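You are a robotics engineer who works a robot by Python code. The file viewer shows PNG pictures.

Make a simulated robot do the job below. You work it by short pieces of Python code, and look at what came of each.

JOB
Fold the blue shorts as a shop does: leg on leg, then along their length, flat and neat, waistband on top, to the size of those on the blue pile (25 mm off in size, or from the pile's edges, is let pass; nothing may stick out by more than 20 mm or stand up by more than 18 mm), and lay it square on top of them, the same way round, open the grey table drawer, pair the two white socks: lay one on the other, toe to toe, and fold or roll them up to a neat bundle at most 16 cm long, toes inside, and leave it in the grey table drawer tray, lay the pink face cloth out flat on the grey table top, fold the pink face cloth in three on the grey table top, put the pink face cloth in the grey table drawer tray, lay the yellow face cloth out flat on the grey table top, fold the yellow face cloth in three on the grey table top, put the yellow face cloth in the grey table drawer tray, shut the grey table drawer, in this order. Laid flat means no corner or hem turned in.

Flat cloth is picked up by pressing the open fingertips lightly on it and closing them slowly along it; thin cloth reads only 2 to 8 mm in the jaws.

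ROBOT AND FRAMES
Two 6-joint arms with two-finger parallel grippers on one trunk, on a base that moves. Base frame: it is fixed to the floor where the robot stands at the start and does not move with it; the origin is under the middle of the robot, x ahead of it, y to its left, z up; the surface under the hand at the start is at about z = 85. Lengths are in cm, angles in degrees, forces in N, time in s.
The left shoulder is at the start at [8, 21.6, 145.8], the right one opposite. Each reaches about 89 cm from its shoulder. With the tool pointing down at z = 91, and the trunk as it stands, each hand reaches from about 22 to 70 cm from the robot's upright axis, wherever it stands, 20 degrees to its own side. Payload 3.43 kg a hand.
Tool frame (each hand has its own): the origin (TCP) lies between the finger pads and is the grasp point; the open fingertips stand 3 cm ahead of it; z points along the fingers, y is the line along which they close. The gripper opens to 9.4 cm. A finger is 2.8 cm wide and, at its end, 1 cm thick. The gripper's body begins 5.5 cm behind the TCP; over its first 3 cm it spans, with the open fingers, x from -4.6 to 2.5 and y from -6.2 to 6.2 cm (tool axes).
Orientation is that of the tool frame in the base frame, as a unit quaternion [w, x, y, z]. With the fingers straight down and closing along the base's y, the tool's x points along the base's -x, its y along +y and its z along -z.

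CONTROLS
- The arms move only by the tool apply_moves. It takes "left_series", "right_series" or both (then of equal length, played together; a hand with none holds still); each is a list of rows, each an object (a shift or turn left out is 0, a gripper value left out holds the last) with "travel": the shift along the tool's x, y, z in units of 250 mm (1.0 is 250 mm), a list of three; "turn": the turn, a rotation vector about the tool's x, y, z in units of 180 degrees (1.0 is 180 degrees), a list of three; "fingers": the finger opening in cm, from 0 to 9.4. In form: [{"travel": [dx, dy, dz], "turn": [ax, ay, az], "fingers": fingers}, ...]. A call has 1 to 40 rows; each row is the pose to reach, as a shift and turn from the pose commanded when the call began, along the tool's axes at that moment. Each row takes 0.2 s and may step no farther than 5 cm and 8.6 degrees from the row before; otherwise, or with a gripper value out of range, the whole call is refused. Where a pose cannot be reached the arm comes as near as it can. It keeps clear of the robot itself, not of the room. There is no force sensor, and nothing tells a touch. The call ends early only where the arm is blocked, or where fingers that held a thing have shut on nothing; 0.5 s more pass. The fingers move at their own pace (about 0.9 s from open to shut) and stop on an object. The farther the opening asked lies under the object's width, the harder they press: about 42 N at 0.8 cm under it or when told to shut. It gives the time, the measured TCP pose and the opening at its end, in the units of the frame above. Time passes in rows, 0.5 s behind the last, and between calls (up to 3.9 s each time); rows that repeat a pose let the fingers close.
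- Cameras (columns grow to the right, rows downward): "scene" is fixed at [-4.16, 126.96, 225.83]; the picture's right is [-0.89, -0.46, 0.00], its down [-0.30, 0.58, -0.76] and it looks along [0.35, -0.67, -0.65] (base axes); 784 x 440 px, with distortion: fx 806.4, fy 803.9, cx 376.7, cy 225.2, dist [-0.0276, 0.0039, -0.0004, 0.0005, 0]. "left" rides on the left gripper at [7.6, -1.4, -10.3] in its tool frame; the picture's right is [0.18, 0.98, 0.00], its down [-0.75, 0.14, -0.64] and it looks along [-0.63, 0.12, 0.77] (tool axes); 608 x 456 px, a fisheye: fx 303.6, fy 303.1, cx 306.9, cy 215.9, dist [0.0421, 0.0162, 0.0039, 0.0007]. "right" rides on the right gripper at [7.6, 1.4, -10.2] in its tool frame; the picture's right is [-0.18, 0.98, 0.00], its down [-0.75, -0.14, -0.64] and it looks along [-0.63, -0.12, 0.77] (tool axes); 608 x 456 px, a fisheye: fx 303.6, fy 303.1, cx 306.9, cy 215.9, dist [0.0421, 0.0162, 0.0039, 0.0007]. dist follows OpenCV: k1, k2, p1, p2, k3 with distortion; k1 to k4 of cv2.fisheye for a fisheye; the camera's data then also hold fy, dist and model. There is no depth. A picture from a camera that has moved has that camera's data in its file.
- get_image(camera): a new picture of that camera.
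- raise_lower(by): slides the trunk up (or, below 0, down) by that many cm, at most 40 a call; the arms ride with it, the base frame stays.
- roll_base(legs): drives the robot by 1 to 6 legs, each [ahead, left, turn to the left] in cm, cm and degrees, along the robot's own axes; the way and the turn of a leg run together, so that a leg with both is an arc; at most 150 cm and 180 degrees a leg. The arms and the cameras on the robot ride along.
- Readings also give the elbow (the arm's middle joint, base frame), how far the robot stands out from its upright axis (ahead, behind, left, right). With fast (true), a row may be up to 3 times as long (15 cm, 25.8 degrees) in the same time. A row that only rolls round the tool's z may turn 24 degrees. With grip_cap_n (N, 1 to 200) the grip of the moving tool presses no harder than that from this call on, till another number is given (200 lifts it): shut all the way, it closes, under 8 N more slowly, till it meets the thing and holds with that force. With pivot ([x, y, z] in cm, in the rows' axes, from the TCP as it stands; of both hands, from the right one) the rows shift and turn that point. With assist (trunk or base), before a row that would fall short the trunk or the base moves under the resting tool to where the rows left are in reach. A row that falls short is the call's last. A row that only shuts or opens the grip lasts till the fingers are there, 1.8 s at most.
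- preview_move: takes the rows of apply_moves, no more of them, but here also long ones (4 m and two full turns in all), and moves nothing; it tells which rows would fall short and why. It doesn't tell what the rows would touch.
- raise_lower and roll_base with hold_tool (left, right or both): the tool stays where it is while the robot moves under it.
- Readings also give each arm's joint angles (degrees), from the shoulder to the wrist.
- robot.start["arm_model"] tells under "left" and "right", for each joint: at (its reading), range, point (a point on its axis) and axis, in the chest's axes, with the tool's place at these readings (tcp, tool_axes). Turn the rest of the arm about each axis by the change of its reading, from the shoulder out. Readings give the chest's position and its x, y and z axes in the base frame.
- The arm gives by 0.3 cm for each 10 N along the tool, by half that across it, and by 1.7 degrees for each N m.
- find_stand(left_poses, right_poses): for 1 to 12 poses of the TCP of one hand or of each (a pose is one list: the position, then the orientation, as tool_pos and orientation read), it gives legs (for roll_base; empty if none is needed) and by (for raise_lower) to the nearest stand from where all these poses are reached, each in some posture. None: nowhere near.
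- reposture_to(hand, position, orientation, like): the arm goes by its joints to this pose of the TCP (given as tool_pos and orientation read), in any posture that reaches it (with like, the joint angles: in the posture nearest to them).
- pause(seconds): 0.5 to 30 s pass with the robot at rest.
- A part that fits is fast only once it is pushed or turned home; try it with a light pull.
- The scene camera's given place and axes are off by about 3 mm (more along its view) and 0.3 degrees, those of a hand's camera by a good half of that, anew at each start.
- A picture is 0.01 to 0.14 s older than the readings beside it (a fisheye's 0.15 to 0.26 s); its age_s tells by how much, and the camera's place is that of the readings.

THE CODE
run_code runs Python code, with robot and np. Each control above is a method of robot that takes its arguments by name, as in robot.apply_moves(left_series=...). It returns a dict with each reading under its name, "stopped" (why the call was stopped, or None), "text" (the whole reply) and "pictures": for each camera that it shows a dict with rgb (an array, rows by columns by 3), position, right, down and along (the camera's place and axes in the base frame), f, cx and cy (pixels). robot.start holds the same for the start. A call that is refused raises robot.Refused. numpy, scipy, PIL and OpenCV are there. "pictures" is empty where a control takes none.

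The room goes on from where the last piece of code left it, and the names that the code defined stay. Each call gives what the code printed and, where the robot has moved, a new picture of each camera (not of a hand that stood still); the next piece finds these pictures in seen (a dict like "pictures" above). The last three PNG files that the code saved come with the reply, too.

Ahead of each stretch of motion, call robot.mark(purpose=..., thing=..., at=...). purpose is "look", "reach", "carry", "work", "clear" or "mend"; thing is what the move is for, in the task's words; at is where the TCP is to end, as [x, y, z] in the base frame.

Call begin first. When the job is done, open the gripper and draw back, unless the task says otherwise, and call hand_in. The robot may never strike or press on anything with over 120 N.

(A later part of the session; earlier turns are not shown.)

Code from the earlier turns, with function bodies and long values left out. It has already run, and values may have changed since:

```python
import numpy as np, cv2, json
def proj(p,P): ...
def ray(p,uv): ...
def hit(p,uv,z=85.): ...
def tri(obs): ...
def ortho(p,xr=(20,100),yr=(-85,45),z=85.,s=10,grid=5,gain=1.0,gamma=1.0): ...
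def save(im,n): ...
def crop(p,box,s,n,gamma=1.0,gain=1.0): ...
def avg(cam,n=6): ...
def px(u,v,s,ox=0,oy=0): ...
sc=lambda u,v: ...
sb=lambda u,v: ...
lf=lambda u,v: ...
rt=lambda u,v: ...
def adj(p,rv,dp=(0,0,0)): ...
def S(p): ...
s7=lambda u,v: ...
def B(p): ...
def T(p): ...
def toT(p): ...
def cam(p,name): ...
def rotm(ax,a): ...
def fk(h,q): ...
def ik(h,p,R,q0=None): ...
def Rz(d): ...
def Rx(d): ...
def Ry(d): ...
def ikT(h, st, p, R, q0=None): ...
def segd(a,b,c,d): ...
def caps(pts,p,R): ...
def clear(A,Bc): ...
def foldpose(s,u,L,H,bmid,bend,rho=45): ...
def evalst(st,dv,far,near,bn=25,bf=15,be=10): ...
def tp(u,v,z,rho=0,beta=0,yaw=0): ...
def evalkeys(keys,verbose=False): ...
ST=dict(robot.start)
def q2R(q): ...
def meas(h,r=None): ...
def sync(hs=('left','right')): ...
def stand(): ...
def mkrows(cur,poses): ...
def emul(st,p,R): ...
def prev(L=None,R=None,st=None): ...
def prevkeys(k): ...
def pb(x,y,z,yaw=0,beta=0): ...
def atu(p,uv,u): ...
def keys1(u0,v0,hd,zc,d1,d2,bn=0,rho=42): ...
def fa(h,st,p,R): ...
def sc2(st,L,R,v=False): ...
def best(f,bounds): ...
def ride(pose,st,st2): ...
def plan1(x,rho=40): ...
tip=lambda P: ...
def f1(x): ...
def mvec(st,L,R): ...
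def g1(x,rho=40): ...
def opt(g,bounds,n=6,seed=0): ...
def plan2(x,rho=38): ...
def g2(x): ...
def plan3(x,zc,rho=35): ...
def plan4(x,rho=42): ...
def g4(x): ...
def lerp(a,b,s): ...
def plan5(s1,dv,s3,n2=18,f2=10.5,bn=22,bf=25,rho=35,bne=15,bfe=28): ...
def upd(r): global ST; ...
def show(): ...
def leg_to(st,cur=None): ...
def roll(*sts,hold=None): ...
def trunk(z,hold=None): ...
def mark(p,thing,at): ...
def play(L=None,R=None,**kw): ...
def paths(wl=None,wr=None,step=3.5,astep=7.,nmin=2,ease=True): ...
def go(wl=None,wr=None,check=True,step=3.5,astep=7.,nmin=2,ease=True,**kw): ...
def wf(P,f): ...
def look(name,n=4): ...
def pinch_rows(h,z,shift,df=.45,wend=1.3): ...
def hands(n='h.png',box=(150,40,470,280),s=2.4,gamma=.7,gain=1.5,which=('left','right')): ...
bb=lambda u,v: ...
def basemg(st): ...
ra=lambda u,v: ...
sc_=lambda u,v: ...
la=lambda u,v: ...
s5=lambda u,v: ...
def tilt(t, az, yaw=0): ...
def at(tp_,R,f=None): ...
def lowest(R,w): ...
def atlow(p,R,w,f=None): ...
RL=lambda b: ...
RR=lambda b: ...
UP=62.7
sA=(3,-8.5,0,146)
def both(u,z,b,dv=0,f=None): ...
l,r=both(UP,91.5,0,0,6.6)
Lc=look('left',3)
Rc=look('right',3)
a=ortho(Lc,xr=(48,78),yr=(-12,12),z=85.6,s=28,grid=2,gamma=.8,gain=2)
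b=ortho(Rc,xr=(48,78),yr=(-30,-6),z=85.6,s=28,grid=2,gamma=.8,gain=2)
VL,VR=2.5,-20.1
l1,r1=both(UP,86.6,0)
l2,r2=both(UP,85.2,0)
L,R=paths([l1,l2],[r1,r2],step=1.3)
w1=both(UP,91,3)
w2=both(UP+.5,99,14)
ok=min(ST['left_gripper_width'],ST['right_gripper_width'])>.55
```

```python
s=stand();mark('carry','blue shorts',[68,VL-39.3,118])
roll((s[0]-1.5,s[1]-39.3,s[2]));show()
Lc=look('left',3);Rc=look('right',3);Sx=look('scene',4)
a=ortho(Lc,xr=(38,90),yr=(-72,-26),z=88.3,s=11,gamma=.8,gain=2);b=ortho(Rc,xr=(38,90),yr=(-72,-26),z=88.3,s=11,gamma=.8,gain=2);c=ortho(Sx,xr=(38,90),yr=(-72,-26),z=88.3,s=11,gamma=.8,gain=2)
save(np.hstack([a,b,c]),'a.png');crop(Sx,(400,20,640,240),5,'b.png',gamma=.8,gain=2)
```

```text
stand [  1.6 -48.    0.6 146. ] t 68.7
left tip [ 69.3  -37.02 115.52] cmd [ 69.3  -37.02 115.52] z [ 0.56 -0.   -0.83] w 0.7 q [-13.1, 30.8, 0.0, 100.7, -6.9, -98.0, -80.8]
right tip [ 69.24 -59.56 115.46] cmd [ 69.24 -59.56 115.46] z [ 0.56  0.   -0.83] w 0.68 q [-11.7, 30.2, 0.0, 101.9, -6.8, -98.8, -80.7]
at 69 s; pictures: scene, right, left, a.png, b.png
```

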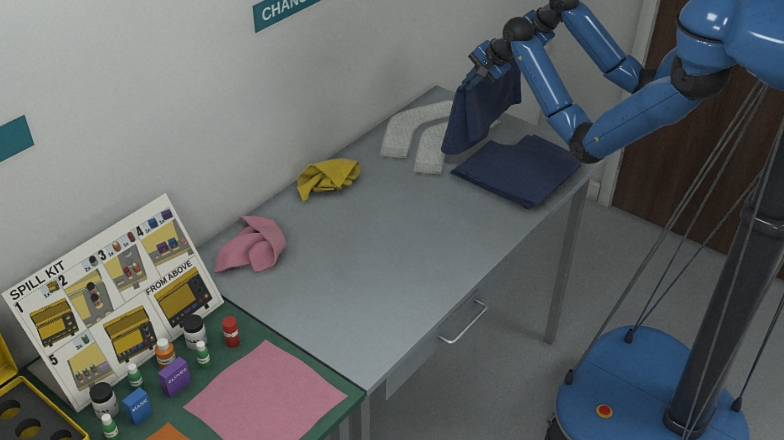

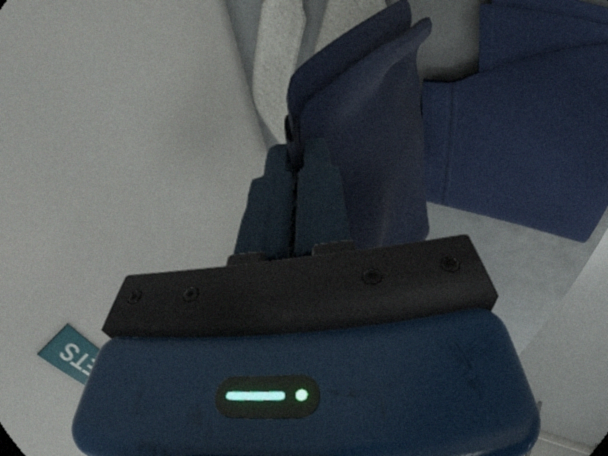

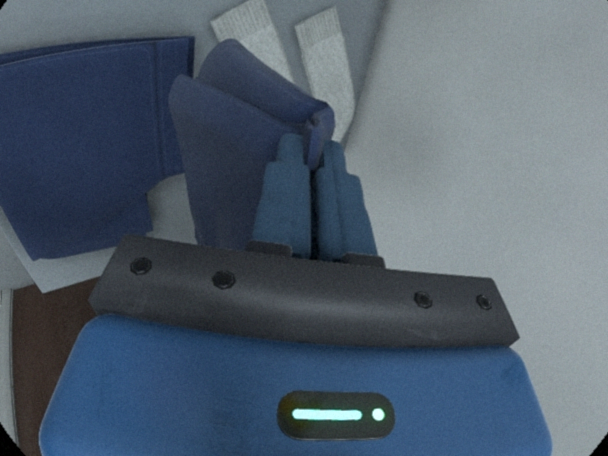

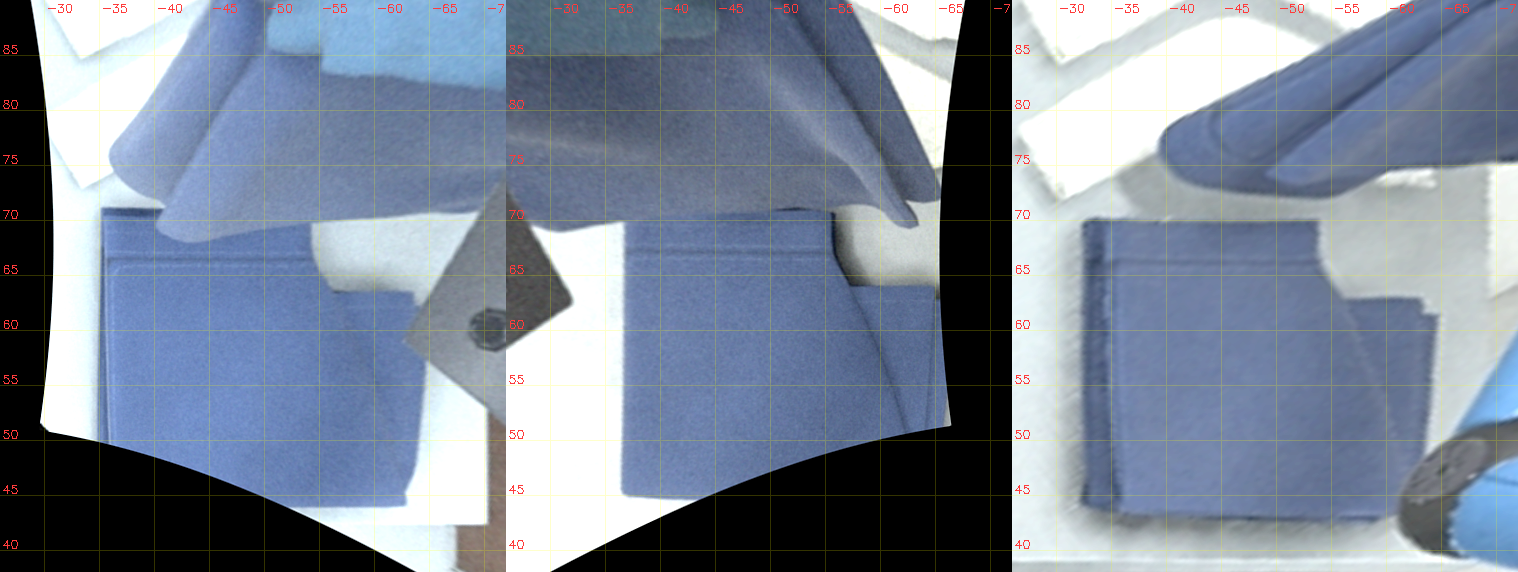

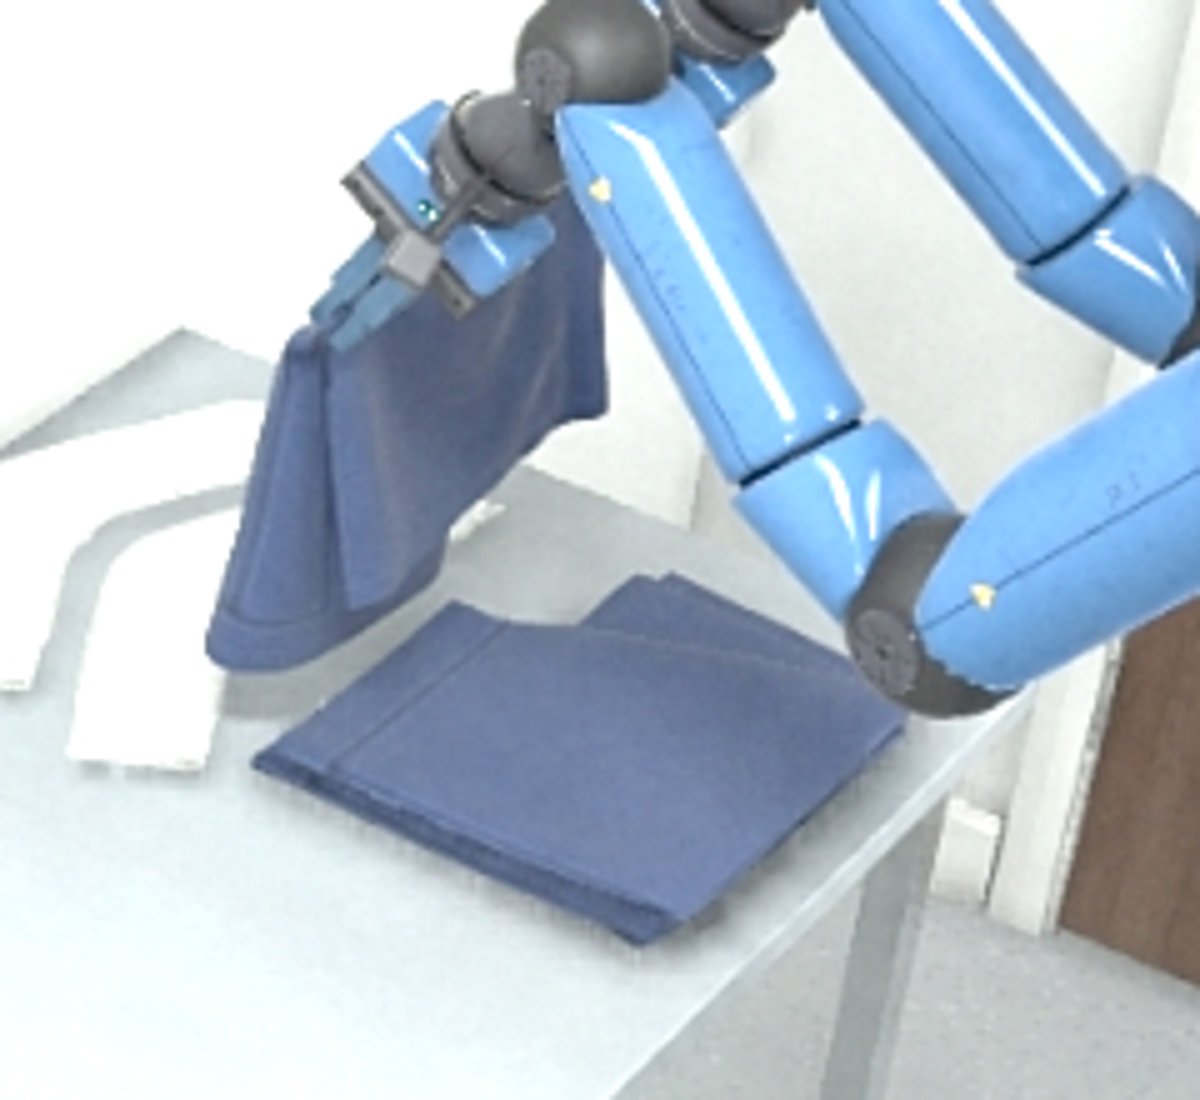

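```python
VL,VR=-37.6,-60.3
W=[both(u,z,b) for u,z,b in[(72.3,111,36),(67.5,105.3,42),(61,101,49),(54.5,96.5,56)]]
mark('carry','blue shorts',[44.6,VL,91.8])
go([w[0] for w in W],[w[1] for w in W],step=2.0,astep=5);show()
crop(avg('scene',3),(420,70,620,240),6,'b.png',gamma=.8,gain=2.2)
```

```text
stand [  1.6 -48.    0.6 146. ] t 73.1
left tip [ 54.4  -37.57  96.52] cmd [ 54.5 -37.6  96.5] z [ 0.83 -0.   -0.56] w 0.68 q [-23.9, -12.1, 0.0, 108.7, -26.7, -46.1, -57.4]
right tip [ 54.4  -60.17  96.6 ] cmd [ 54.5 -60.3  96.5] z [ 0.83  0.   -0.56] w 0.66 q [-19.6, -13.9, 0.0, 110.3, -23.6, -44.6, -61.2]
at 73 s; pictures: scene, right, left, b.png
```

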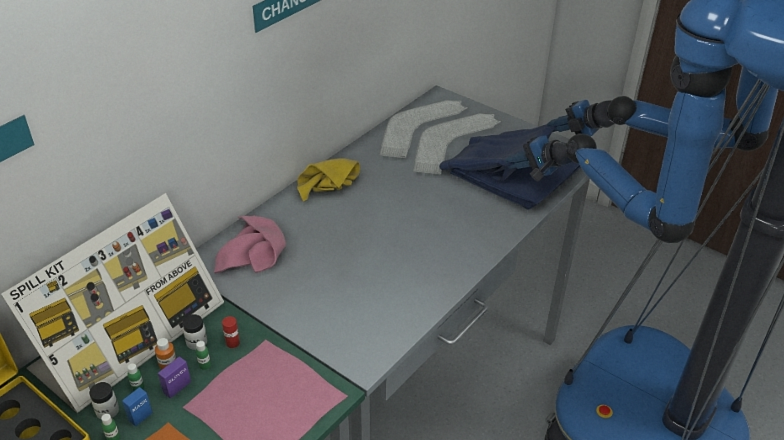

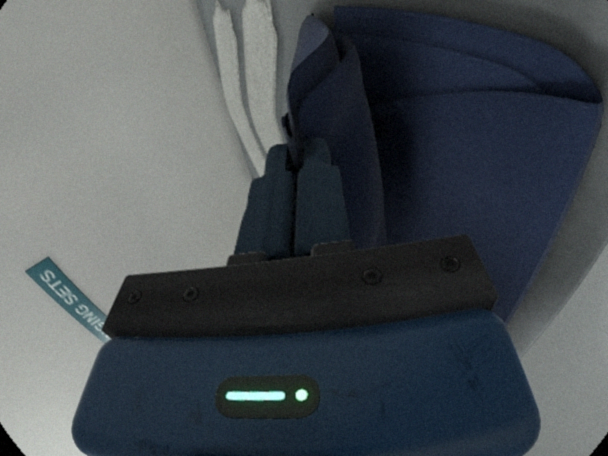

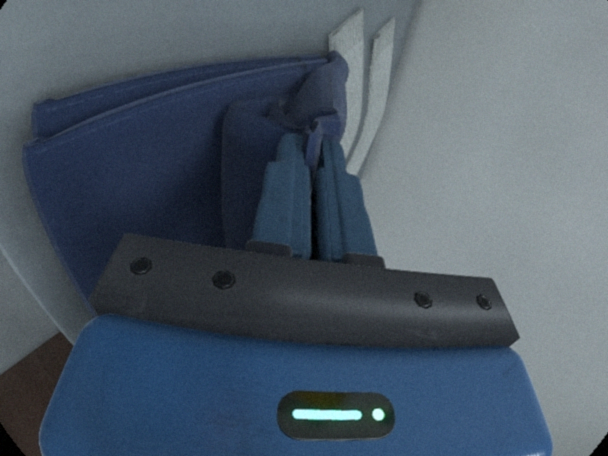

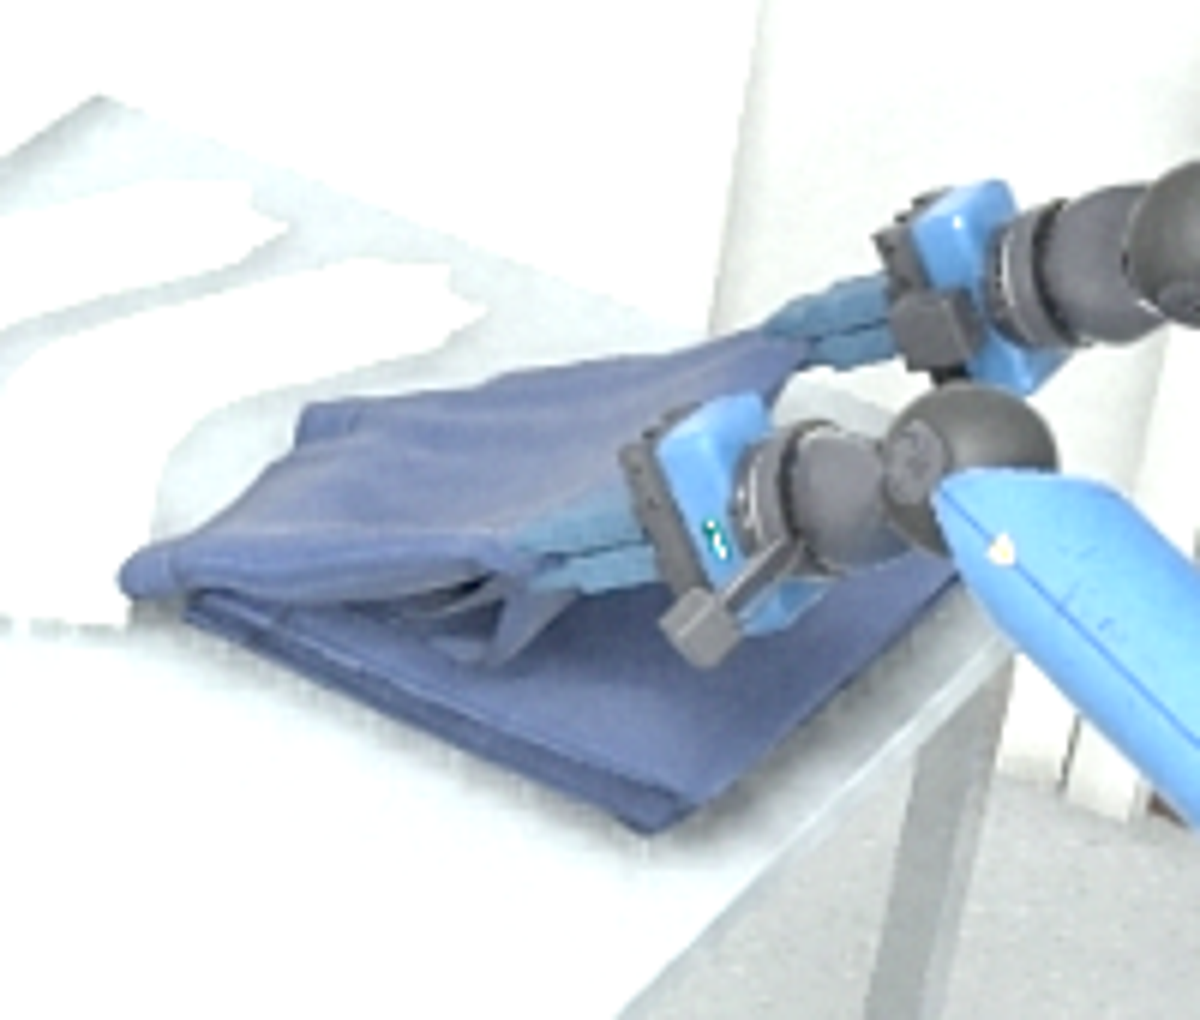

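```python
La=avg('left',6);Ra=avg('right',6);Sa=avg('scene',8)
crop(La,(170,20,400,260),5,'a.png',gamma=.8,gain=2.8);crop(Ra,(250,0,480,250),5,'b.png',gamma=.7,gain=3.2);crop(Sa,(435,135,545,205),12,'c.png',gamma=.9,gain=3.2)
```

```text
at 73 s; pictures: a.png, b.png, c.png
```

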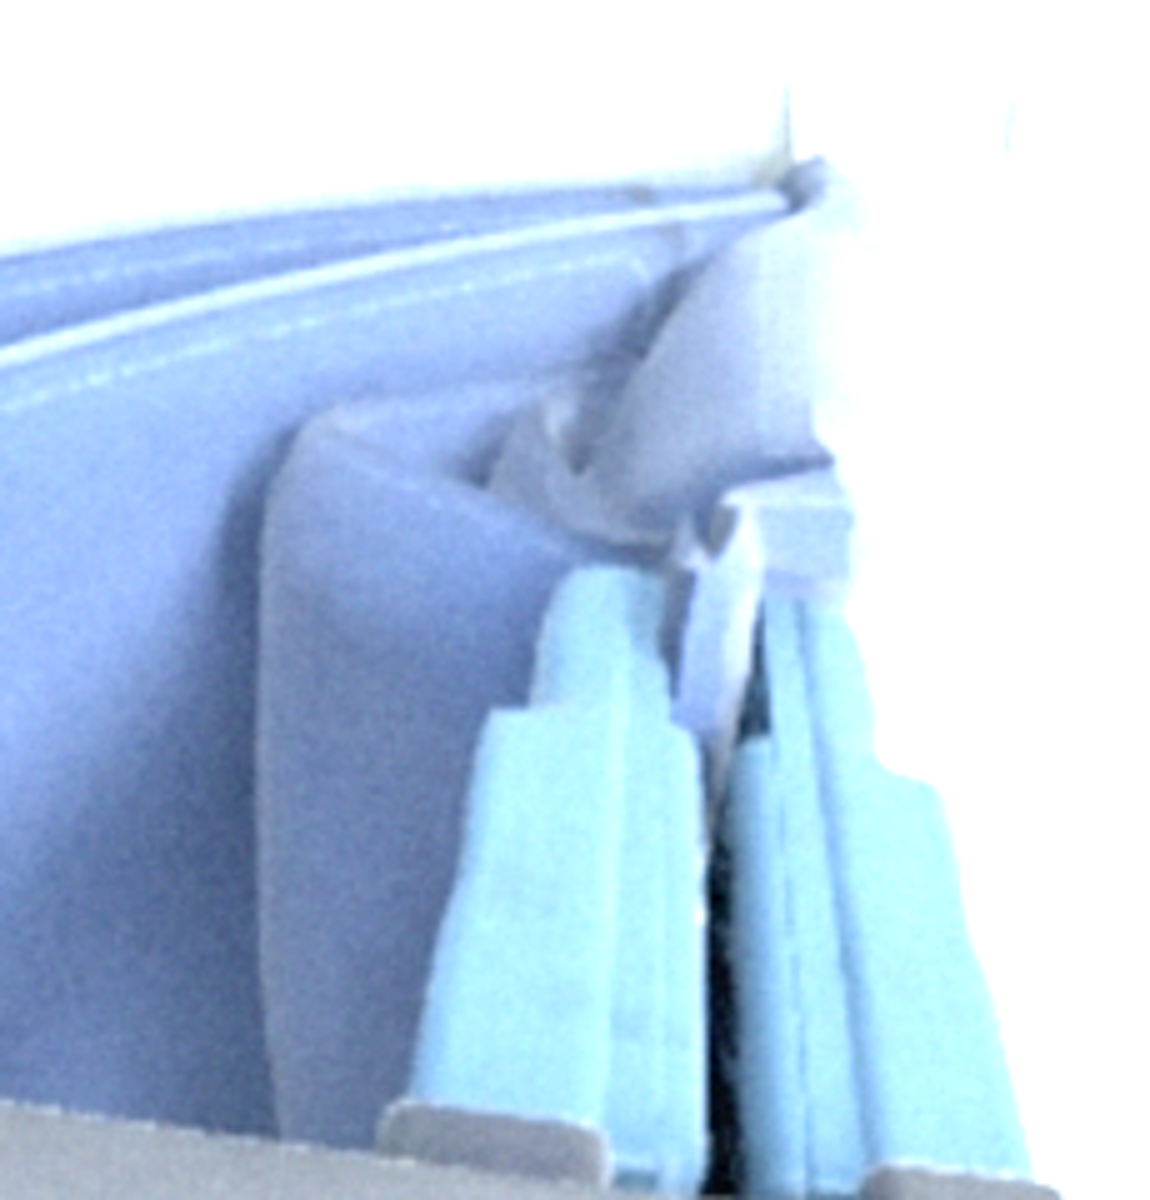

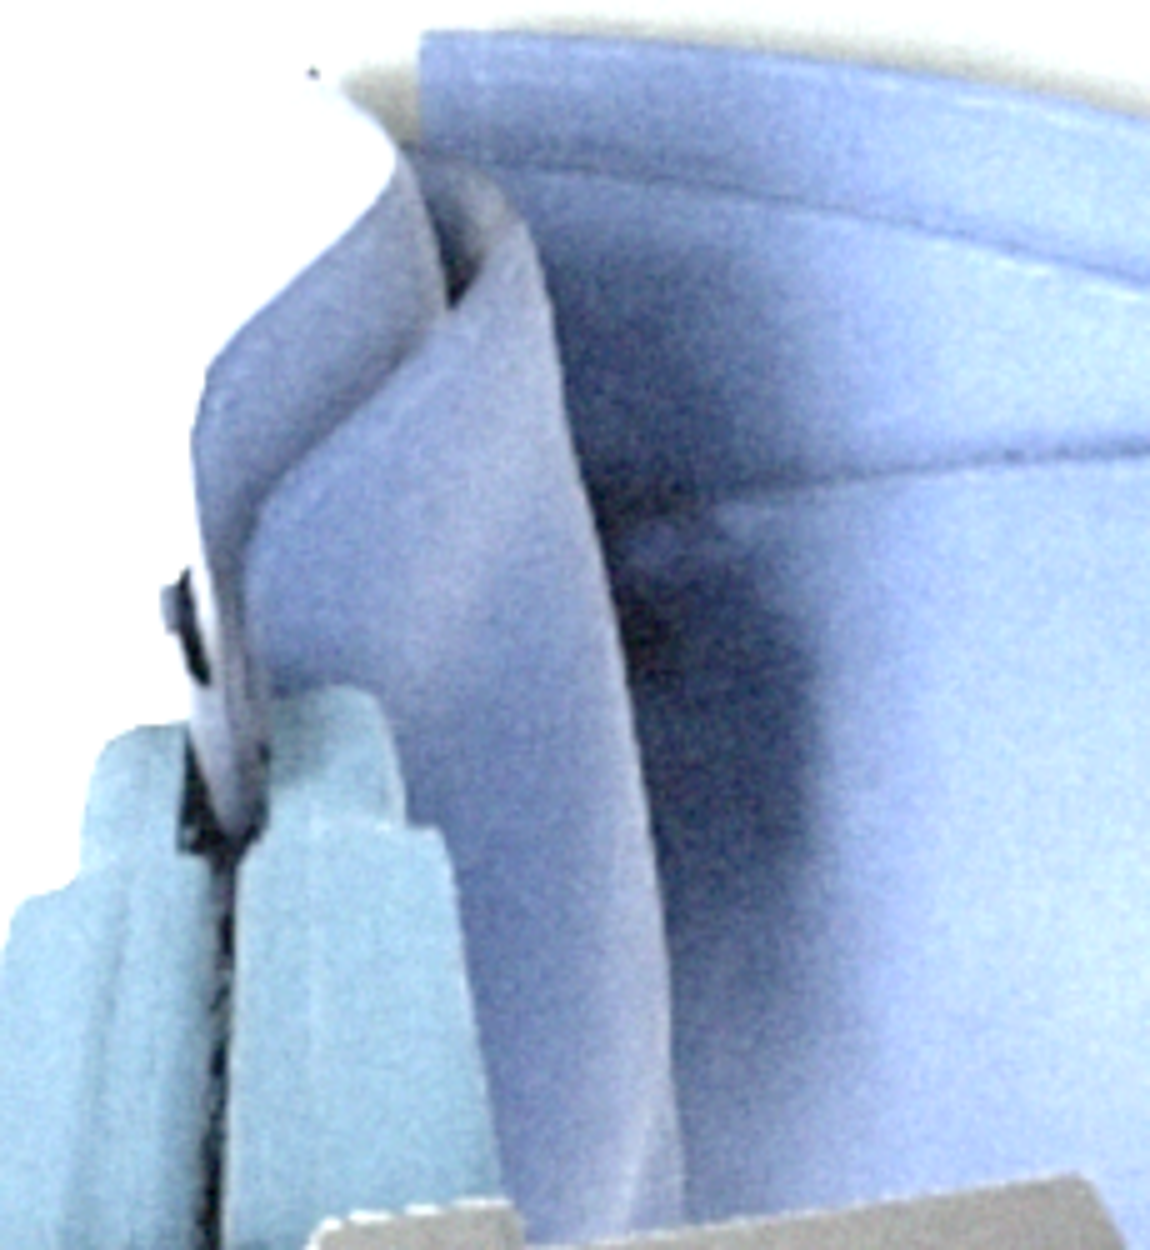

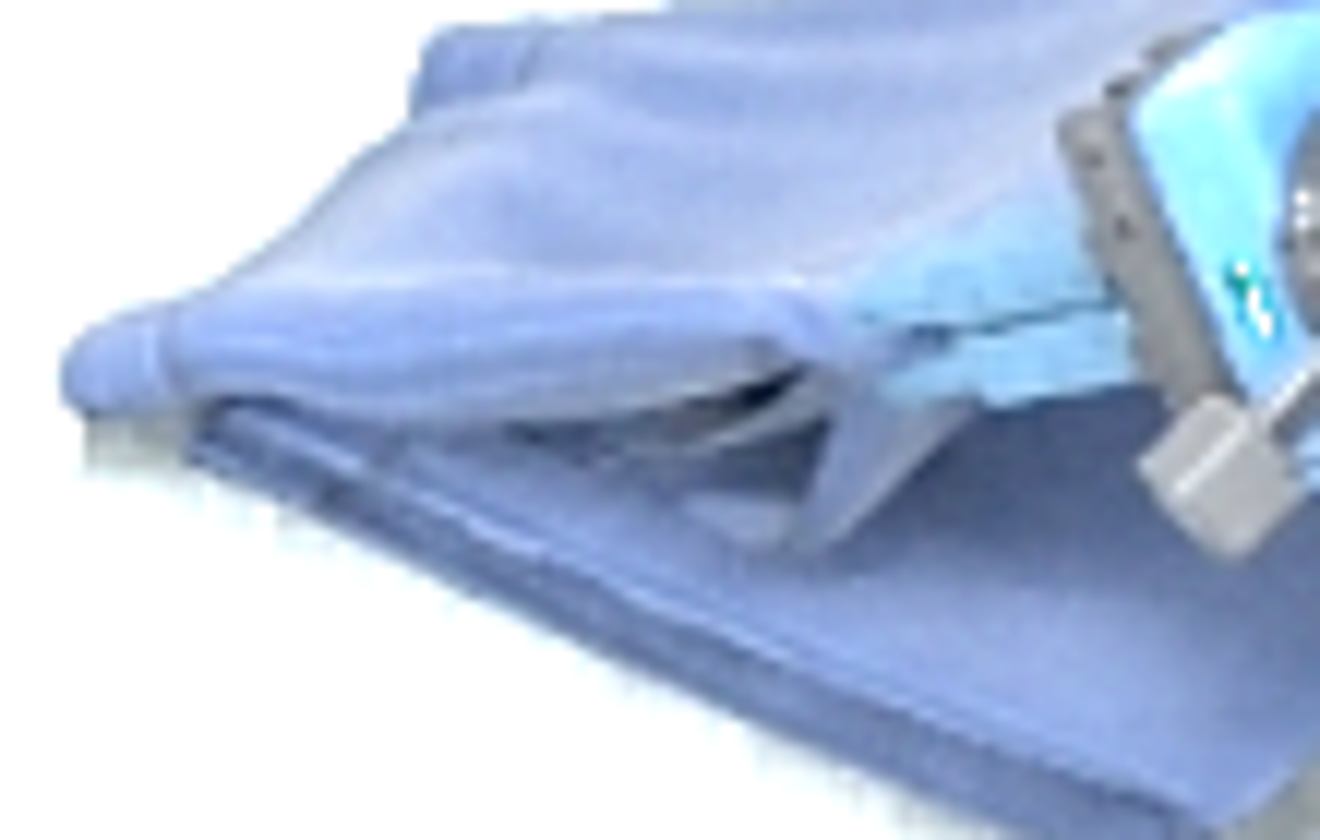

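```python
Lc=cam(La,'left');Rc=cam(Ra,'right');Sx=cam(Sa,'scene')
la=lambda u,v:px(u,v,5,170,20);ra=lambda u,v:px(u,v,5,250,0);s12=lambda u,v:px(u,v,12,435,135)
print('bend',tri([(Lc,la(320,420)),(Sx,s12(795,545))]))
for uv in[(320,420),(430,395),(560,380),(550,400),(262,800),(280,1130)]: print('L',uv,hit(Lc,la(*uv),88))
for uv in[(680,500),(590,462),(795,545),(60,380)]: print('S',uv,hit(Sx,s12(*uv),88))
for uv in[(420,160),(470,170),(530,230),(600,520),(680,1150),(312,72),(425,35)]: print('R',uv,hit(Rc,ra(*uv),87.8),hit(Rc,ra(*uv),89.5))
```

```text
bend (array([ 55.6 , -36.57,  90.05]), [array([1. , 0.5]), array([-0. ,  0.2])])
L (320, 420) [ 57.58 -37.61  88.  ]
L (430, 395) [ 59.9 -37.7  88. ]
L (560, 380) [ 63.2  -38.05  88.  ]
L (550, 400) [ 63.01 -38.38  88.  ]
L (262, 800) [ 56.72 -43.8   88.  ]
L (280, 1130) [ 57.2  -51.81  88.  ]
S (680, 500) [ 60.02 -38.85  88.  ]
S (590, 462) [ 62.49 -38.76  88.  ]
S (795, 545) [ 56.96 -39.07  88.  ]
S (60, 380) [ 74.17 -33.49  88.  ]
R (420, 160) [ 62.1 -65.   87.8] [ 59.9  -65.32  89.5 ]
R (470, 170) [ 60.96 -64.85  87.8 ] [ 58.89 -65.19  89.5 ]
R (530, 230) [ 59.82 -63.99  87.8 ] [ 57.88 -64.43  89.5 ]
R (600, 520) [ 59.   -59.65  87.8 ] [ 57.15 -60.58  89.5 ]
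R (680, 1150) [ 57.87 -47.41  87.8 ] [ 56.15 -49.73  89.5 ]
R (312, 72) [ 64.5  -66.48  87.8 ] [ 62.02 -66.63  89.5 ]
R (425, 35) [ 61.51 -66.88  87.8 ] [ 59.38 -66.99  89.5 ]
at 73 s; pictures: none, as the robot has not moved
```

```python
W=[both(u,z,b) for u,z,b in[(49.8,93.6,62),(47.4,91.2,67)]]
go([w[0] for w in W],[w[1] for w in W],step=1.6,astep=5);show()
Sa=avg('scene',6);crop(Sa,(430,100,610,230),7,'b.png',gamma=.8,gain=2.4)
hands(box=(100,0,500,260),s=2,gain=2.4)
save(ortho(cam(Sa,'scene'),xr=(38,80),yr=(-72,-28),z=88.3,s=18,gamma=.8,gain=2),'a.png')
```

```text
stand [  1.6 -48.    0.6 146. ] t 74.9
left tip [ 47.34 -37.55  91.22] cmd [ 47.4 -37.6  91.2] z [ 0.92 -0.01 -0.39] w 0.68 q [-34.3, -22.4, 0.0, 99.6, -67.3, -33.2, -11.9]
right tip [ 47.39 -60.15  91.23] cmd [ 47.4 -60.3  91.2] z [ 0.92  0.   -0.39] w 0.64 q [-29.6, -24.2, 0.0, 100.8, -66.8, -30.2, -13.8]
at 75 s; pictures: scene, right, left, b.png, h.png, a.png
```

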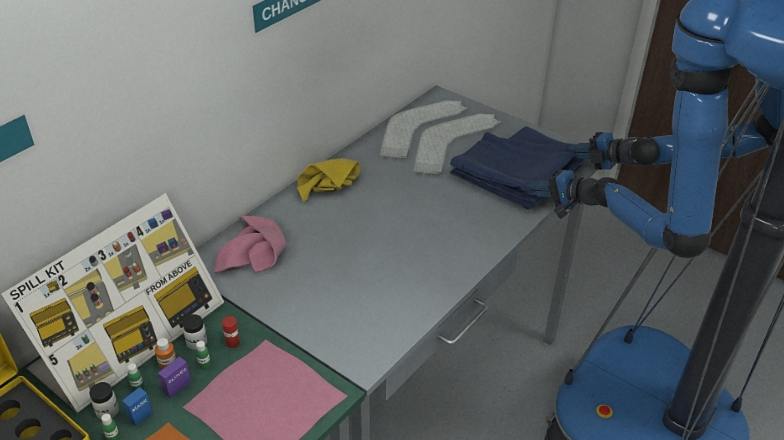

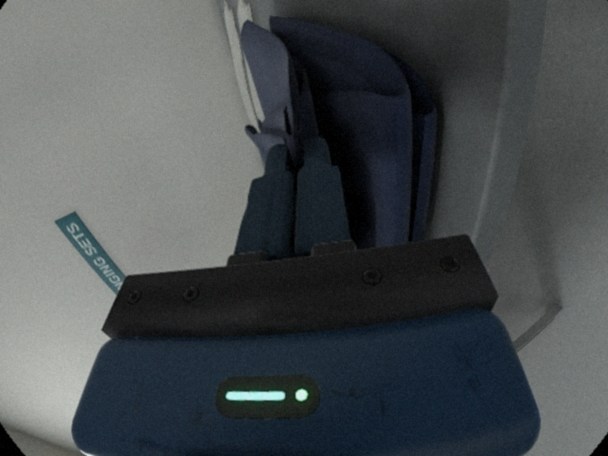

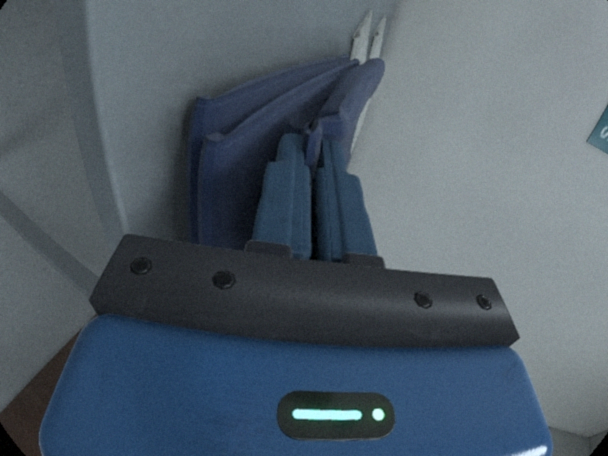

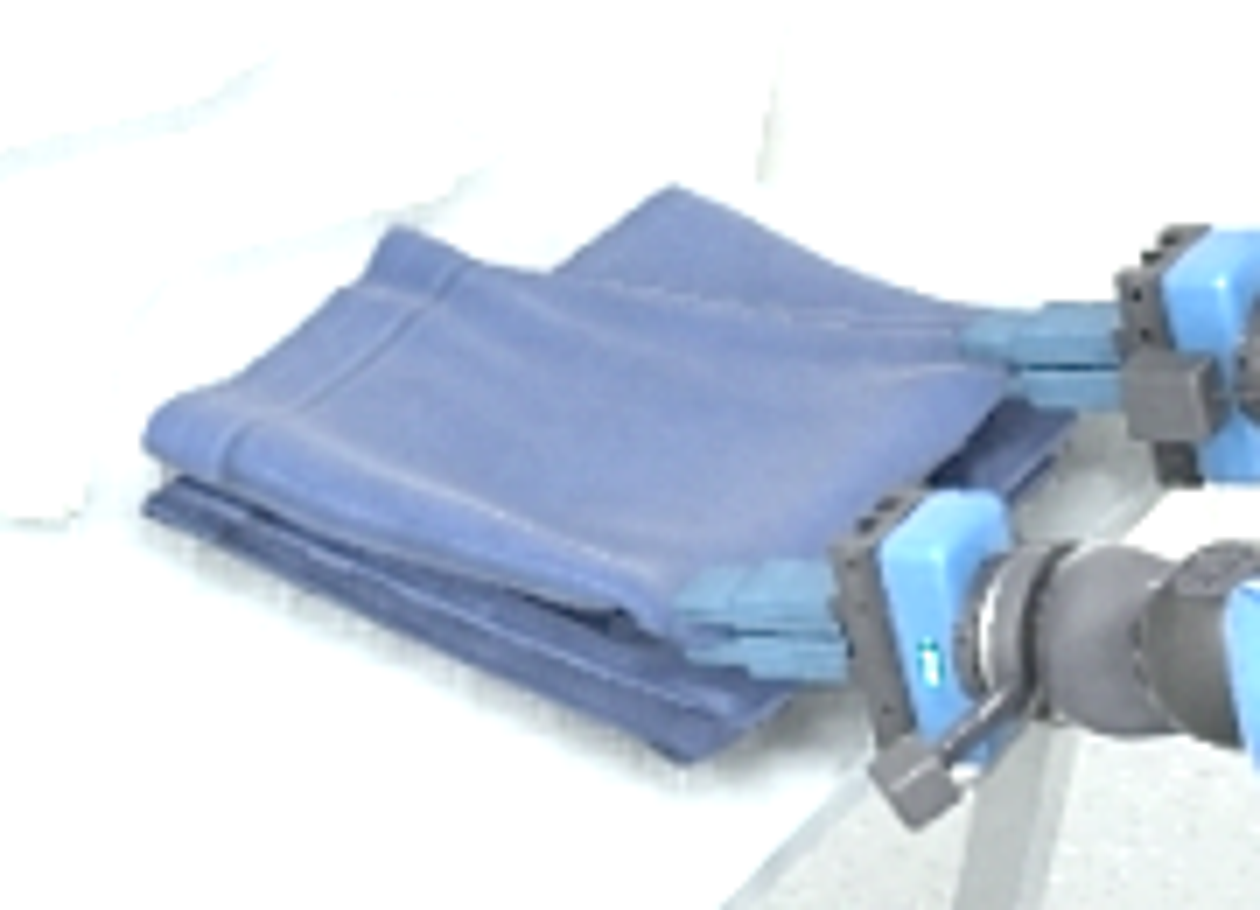

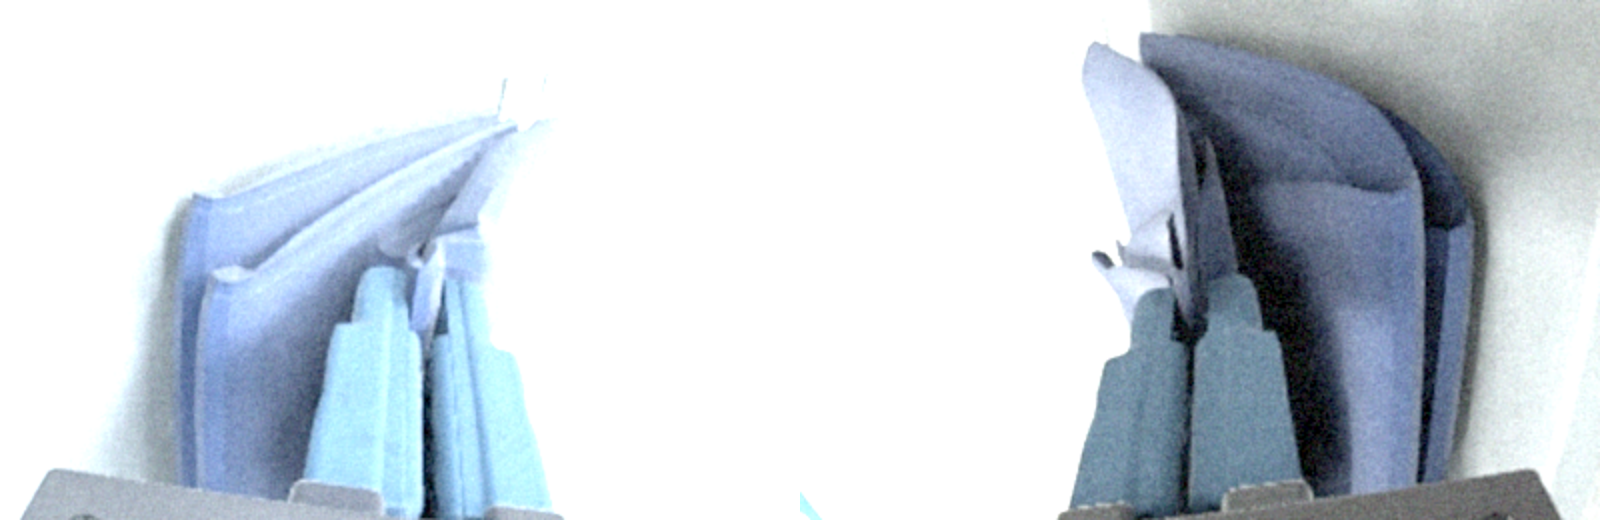

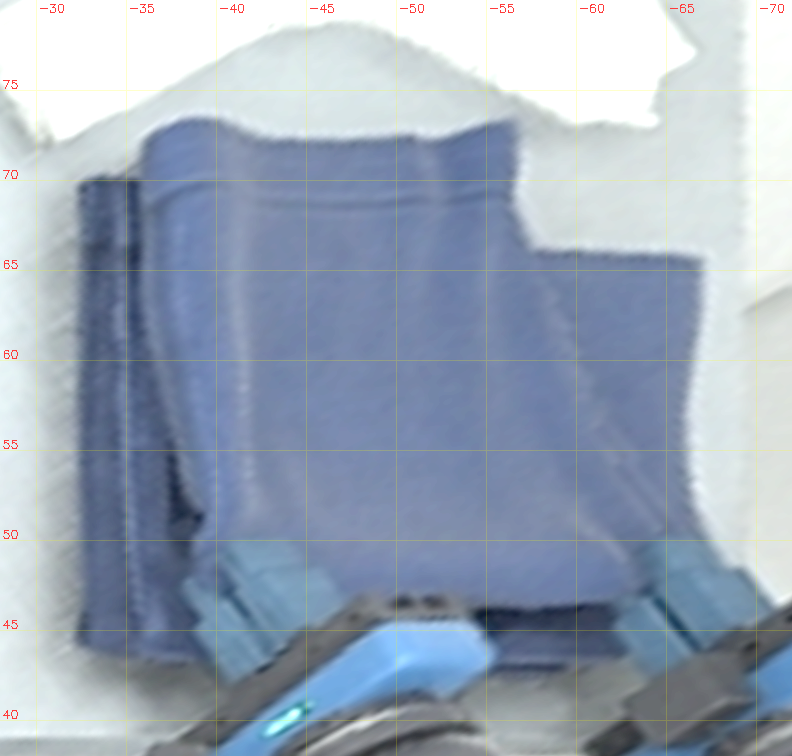

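```python
VL,VR=-37.2,-59.9
w0=both(46.6,90.4,69)
go([w0[0]],[w0[1]],step=.8)
mark('clear','blue shorts',[37,VL,93])
W=[both(46.4,90.9,69,0,1.9),both(44.5,91.2,69,0,2.3),both(41,92,66,0,2.6),both(41,96,58,0,2.6)]
go([w[0] for w in W],[w[1] for w in W],step=1.0,astep=5);show()
Sa=avg('scene',6);crop(Sa,(430,100,610,230),7,'b.png',gamma=.8,gain=2.4)
hands(box=(60,0,560,260),s=1.6,gain=2.4)
save(ortho(cam(Sa,'scene'),xr=(38,80),yr=(-72,-28),z=88.3,s=18,gamma=.8,gain=2),'a.png')
```

```text
stand [  1.6 -48.    0.6 146. ] t 78.9
left tip [ 40.9  -37.13  95.97] cmd [ 41.  -37.2  96. ] z [ 0.85 -0.   -0.53] w 2.68 q [-42.7, -31.5, 0.0, 119.8, -47.9, -49.7, -28.8]
right tip [ 40.89 -59.79  96.03] cmd [ 41.  -59.9  96. ] z [ 0.85 -0.   -0.53] w 2.64 q [-40.6, -33.0, 0.0, 120.5, -48.1, -48.9, -28.9]
at 79 s; pictures: scene, right, left, b.png, h.png, a.png
```

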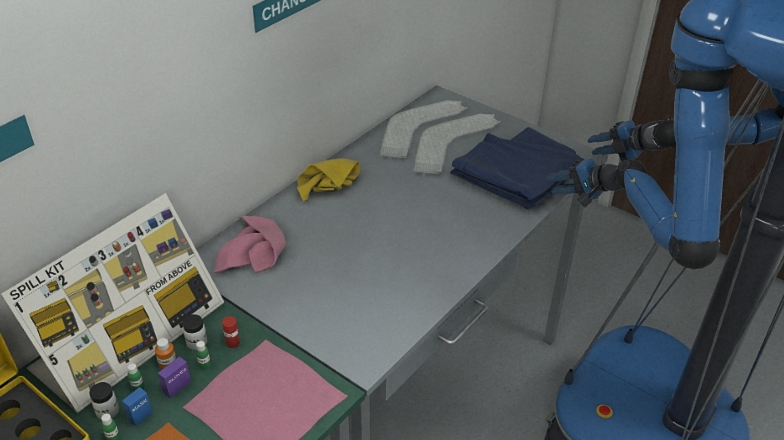

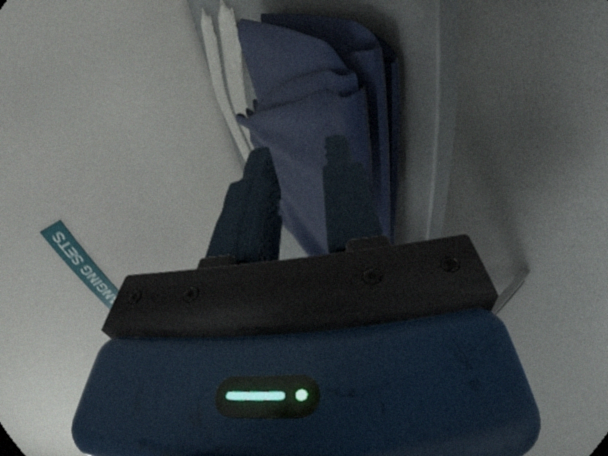

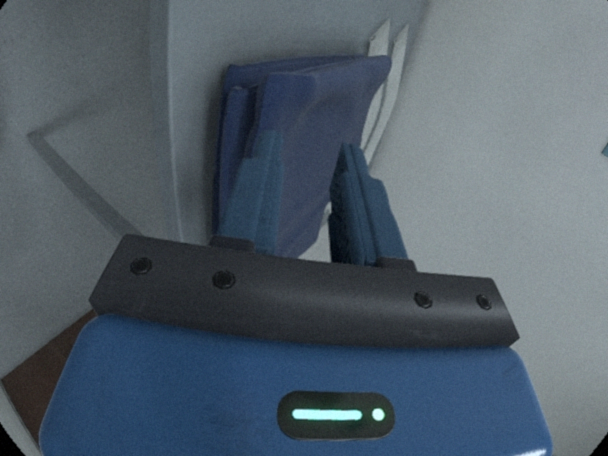

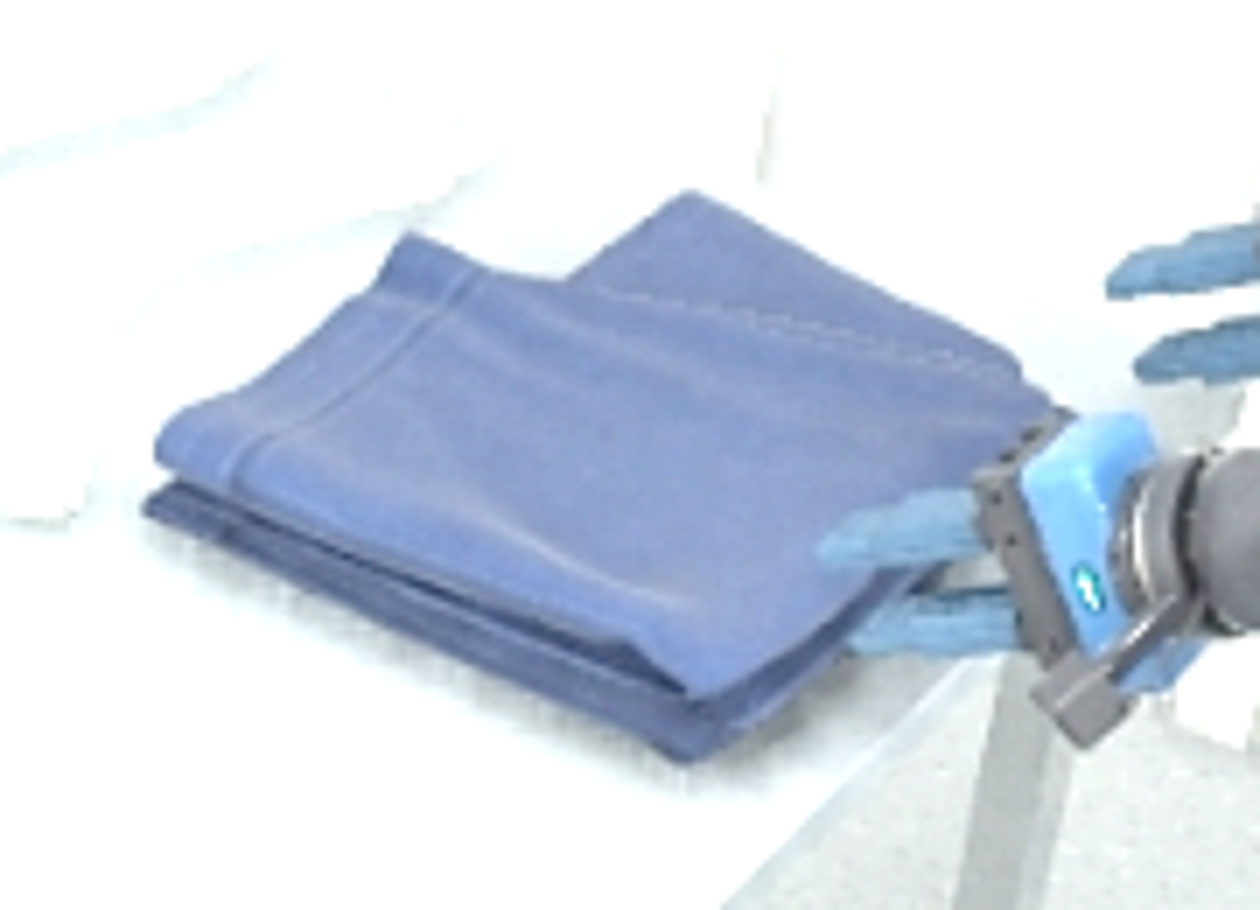

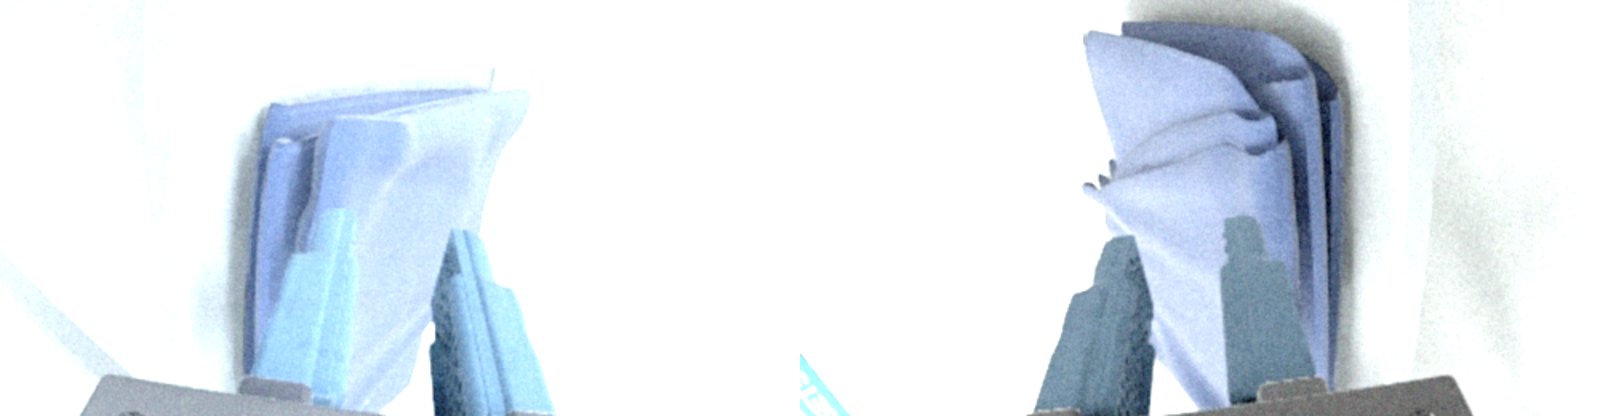

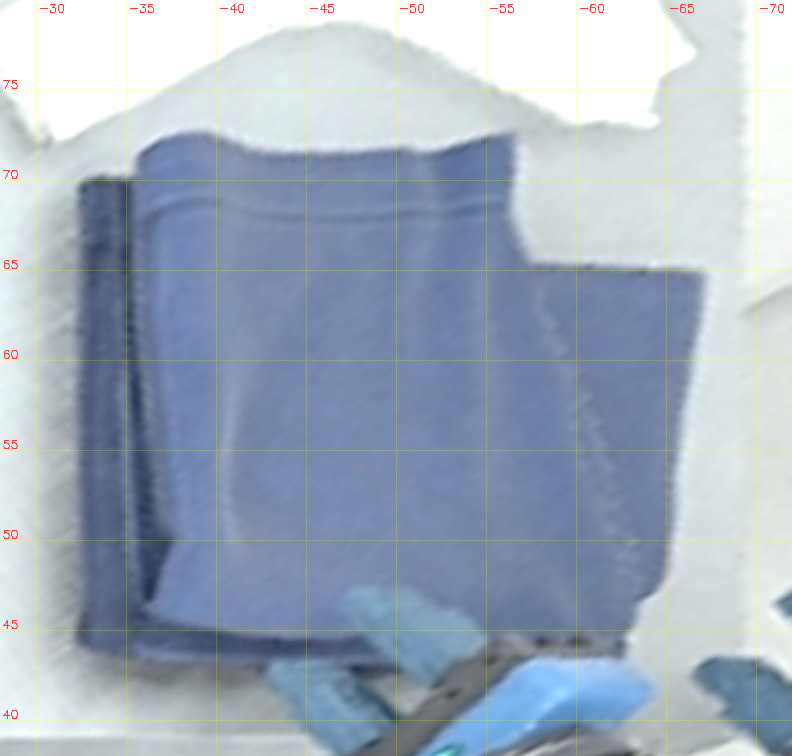

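```python
La=avg('left',8);Ra=avg('right',8)
def crop_rot(p,box,s,n,k,**kw):
    crop(p,box,s,n,**kw)
crop(La,(205,10,415,270),5,'a.png',gamma=.9,gain=2.6);crop(Ra,(195,0,415,260),5,'b.png',gamma=.8,gain=2.8)
```

```text
at 79 s; pictures: a.png, b.png
```

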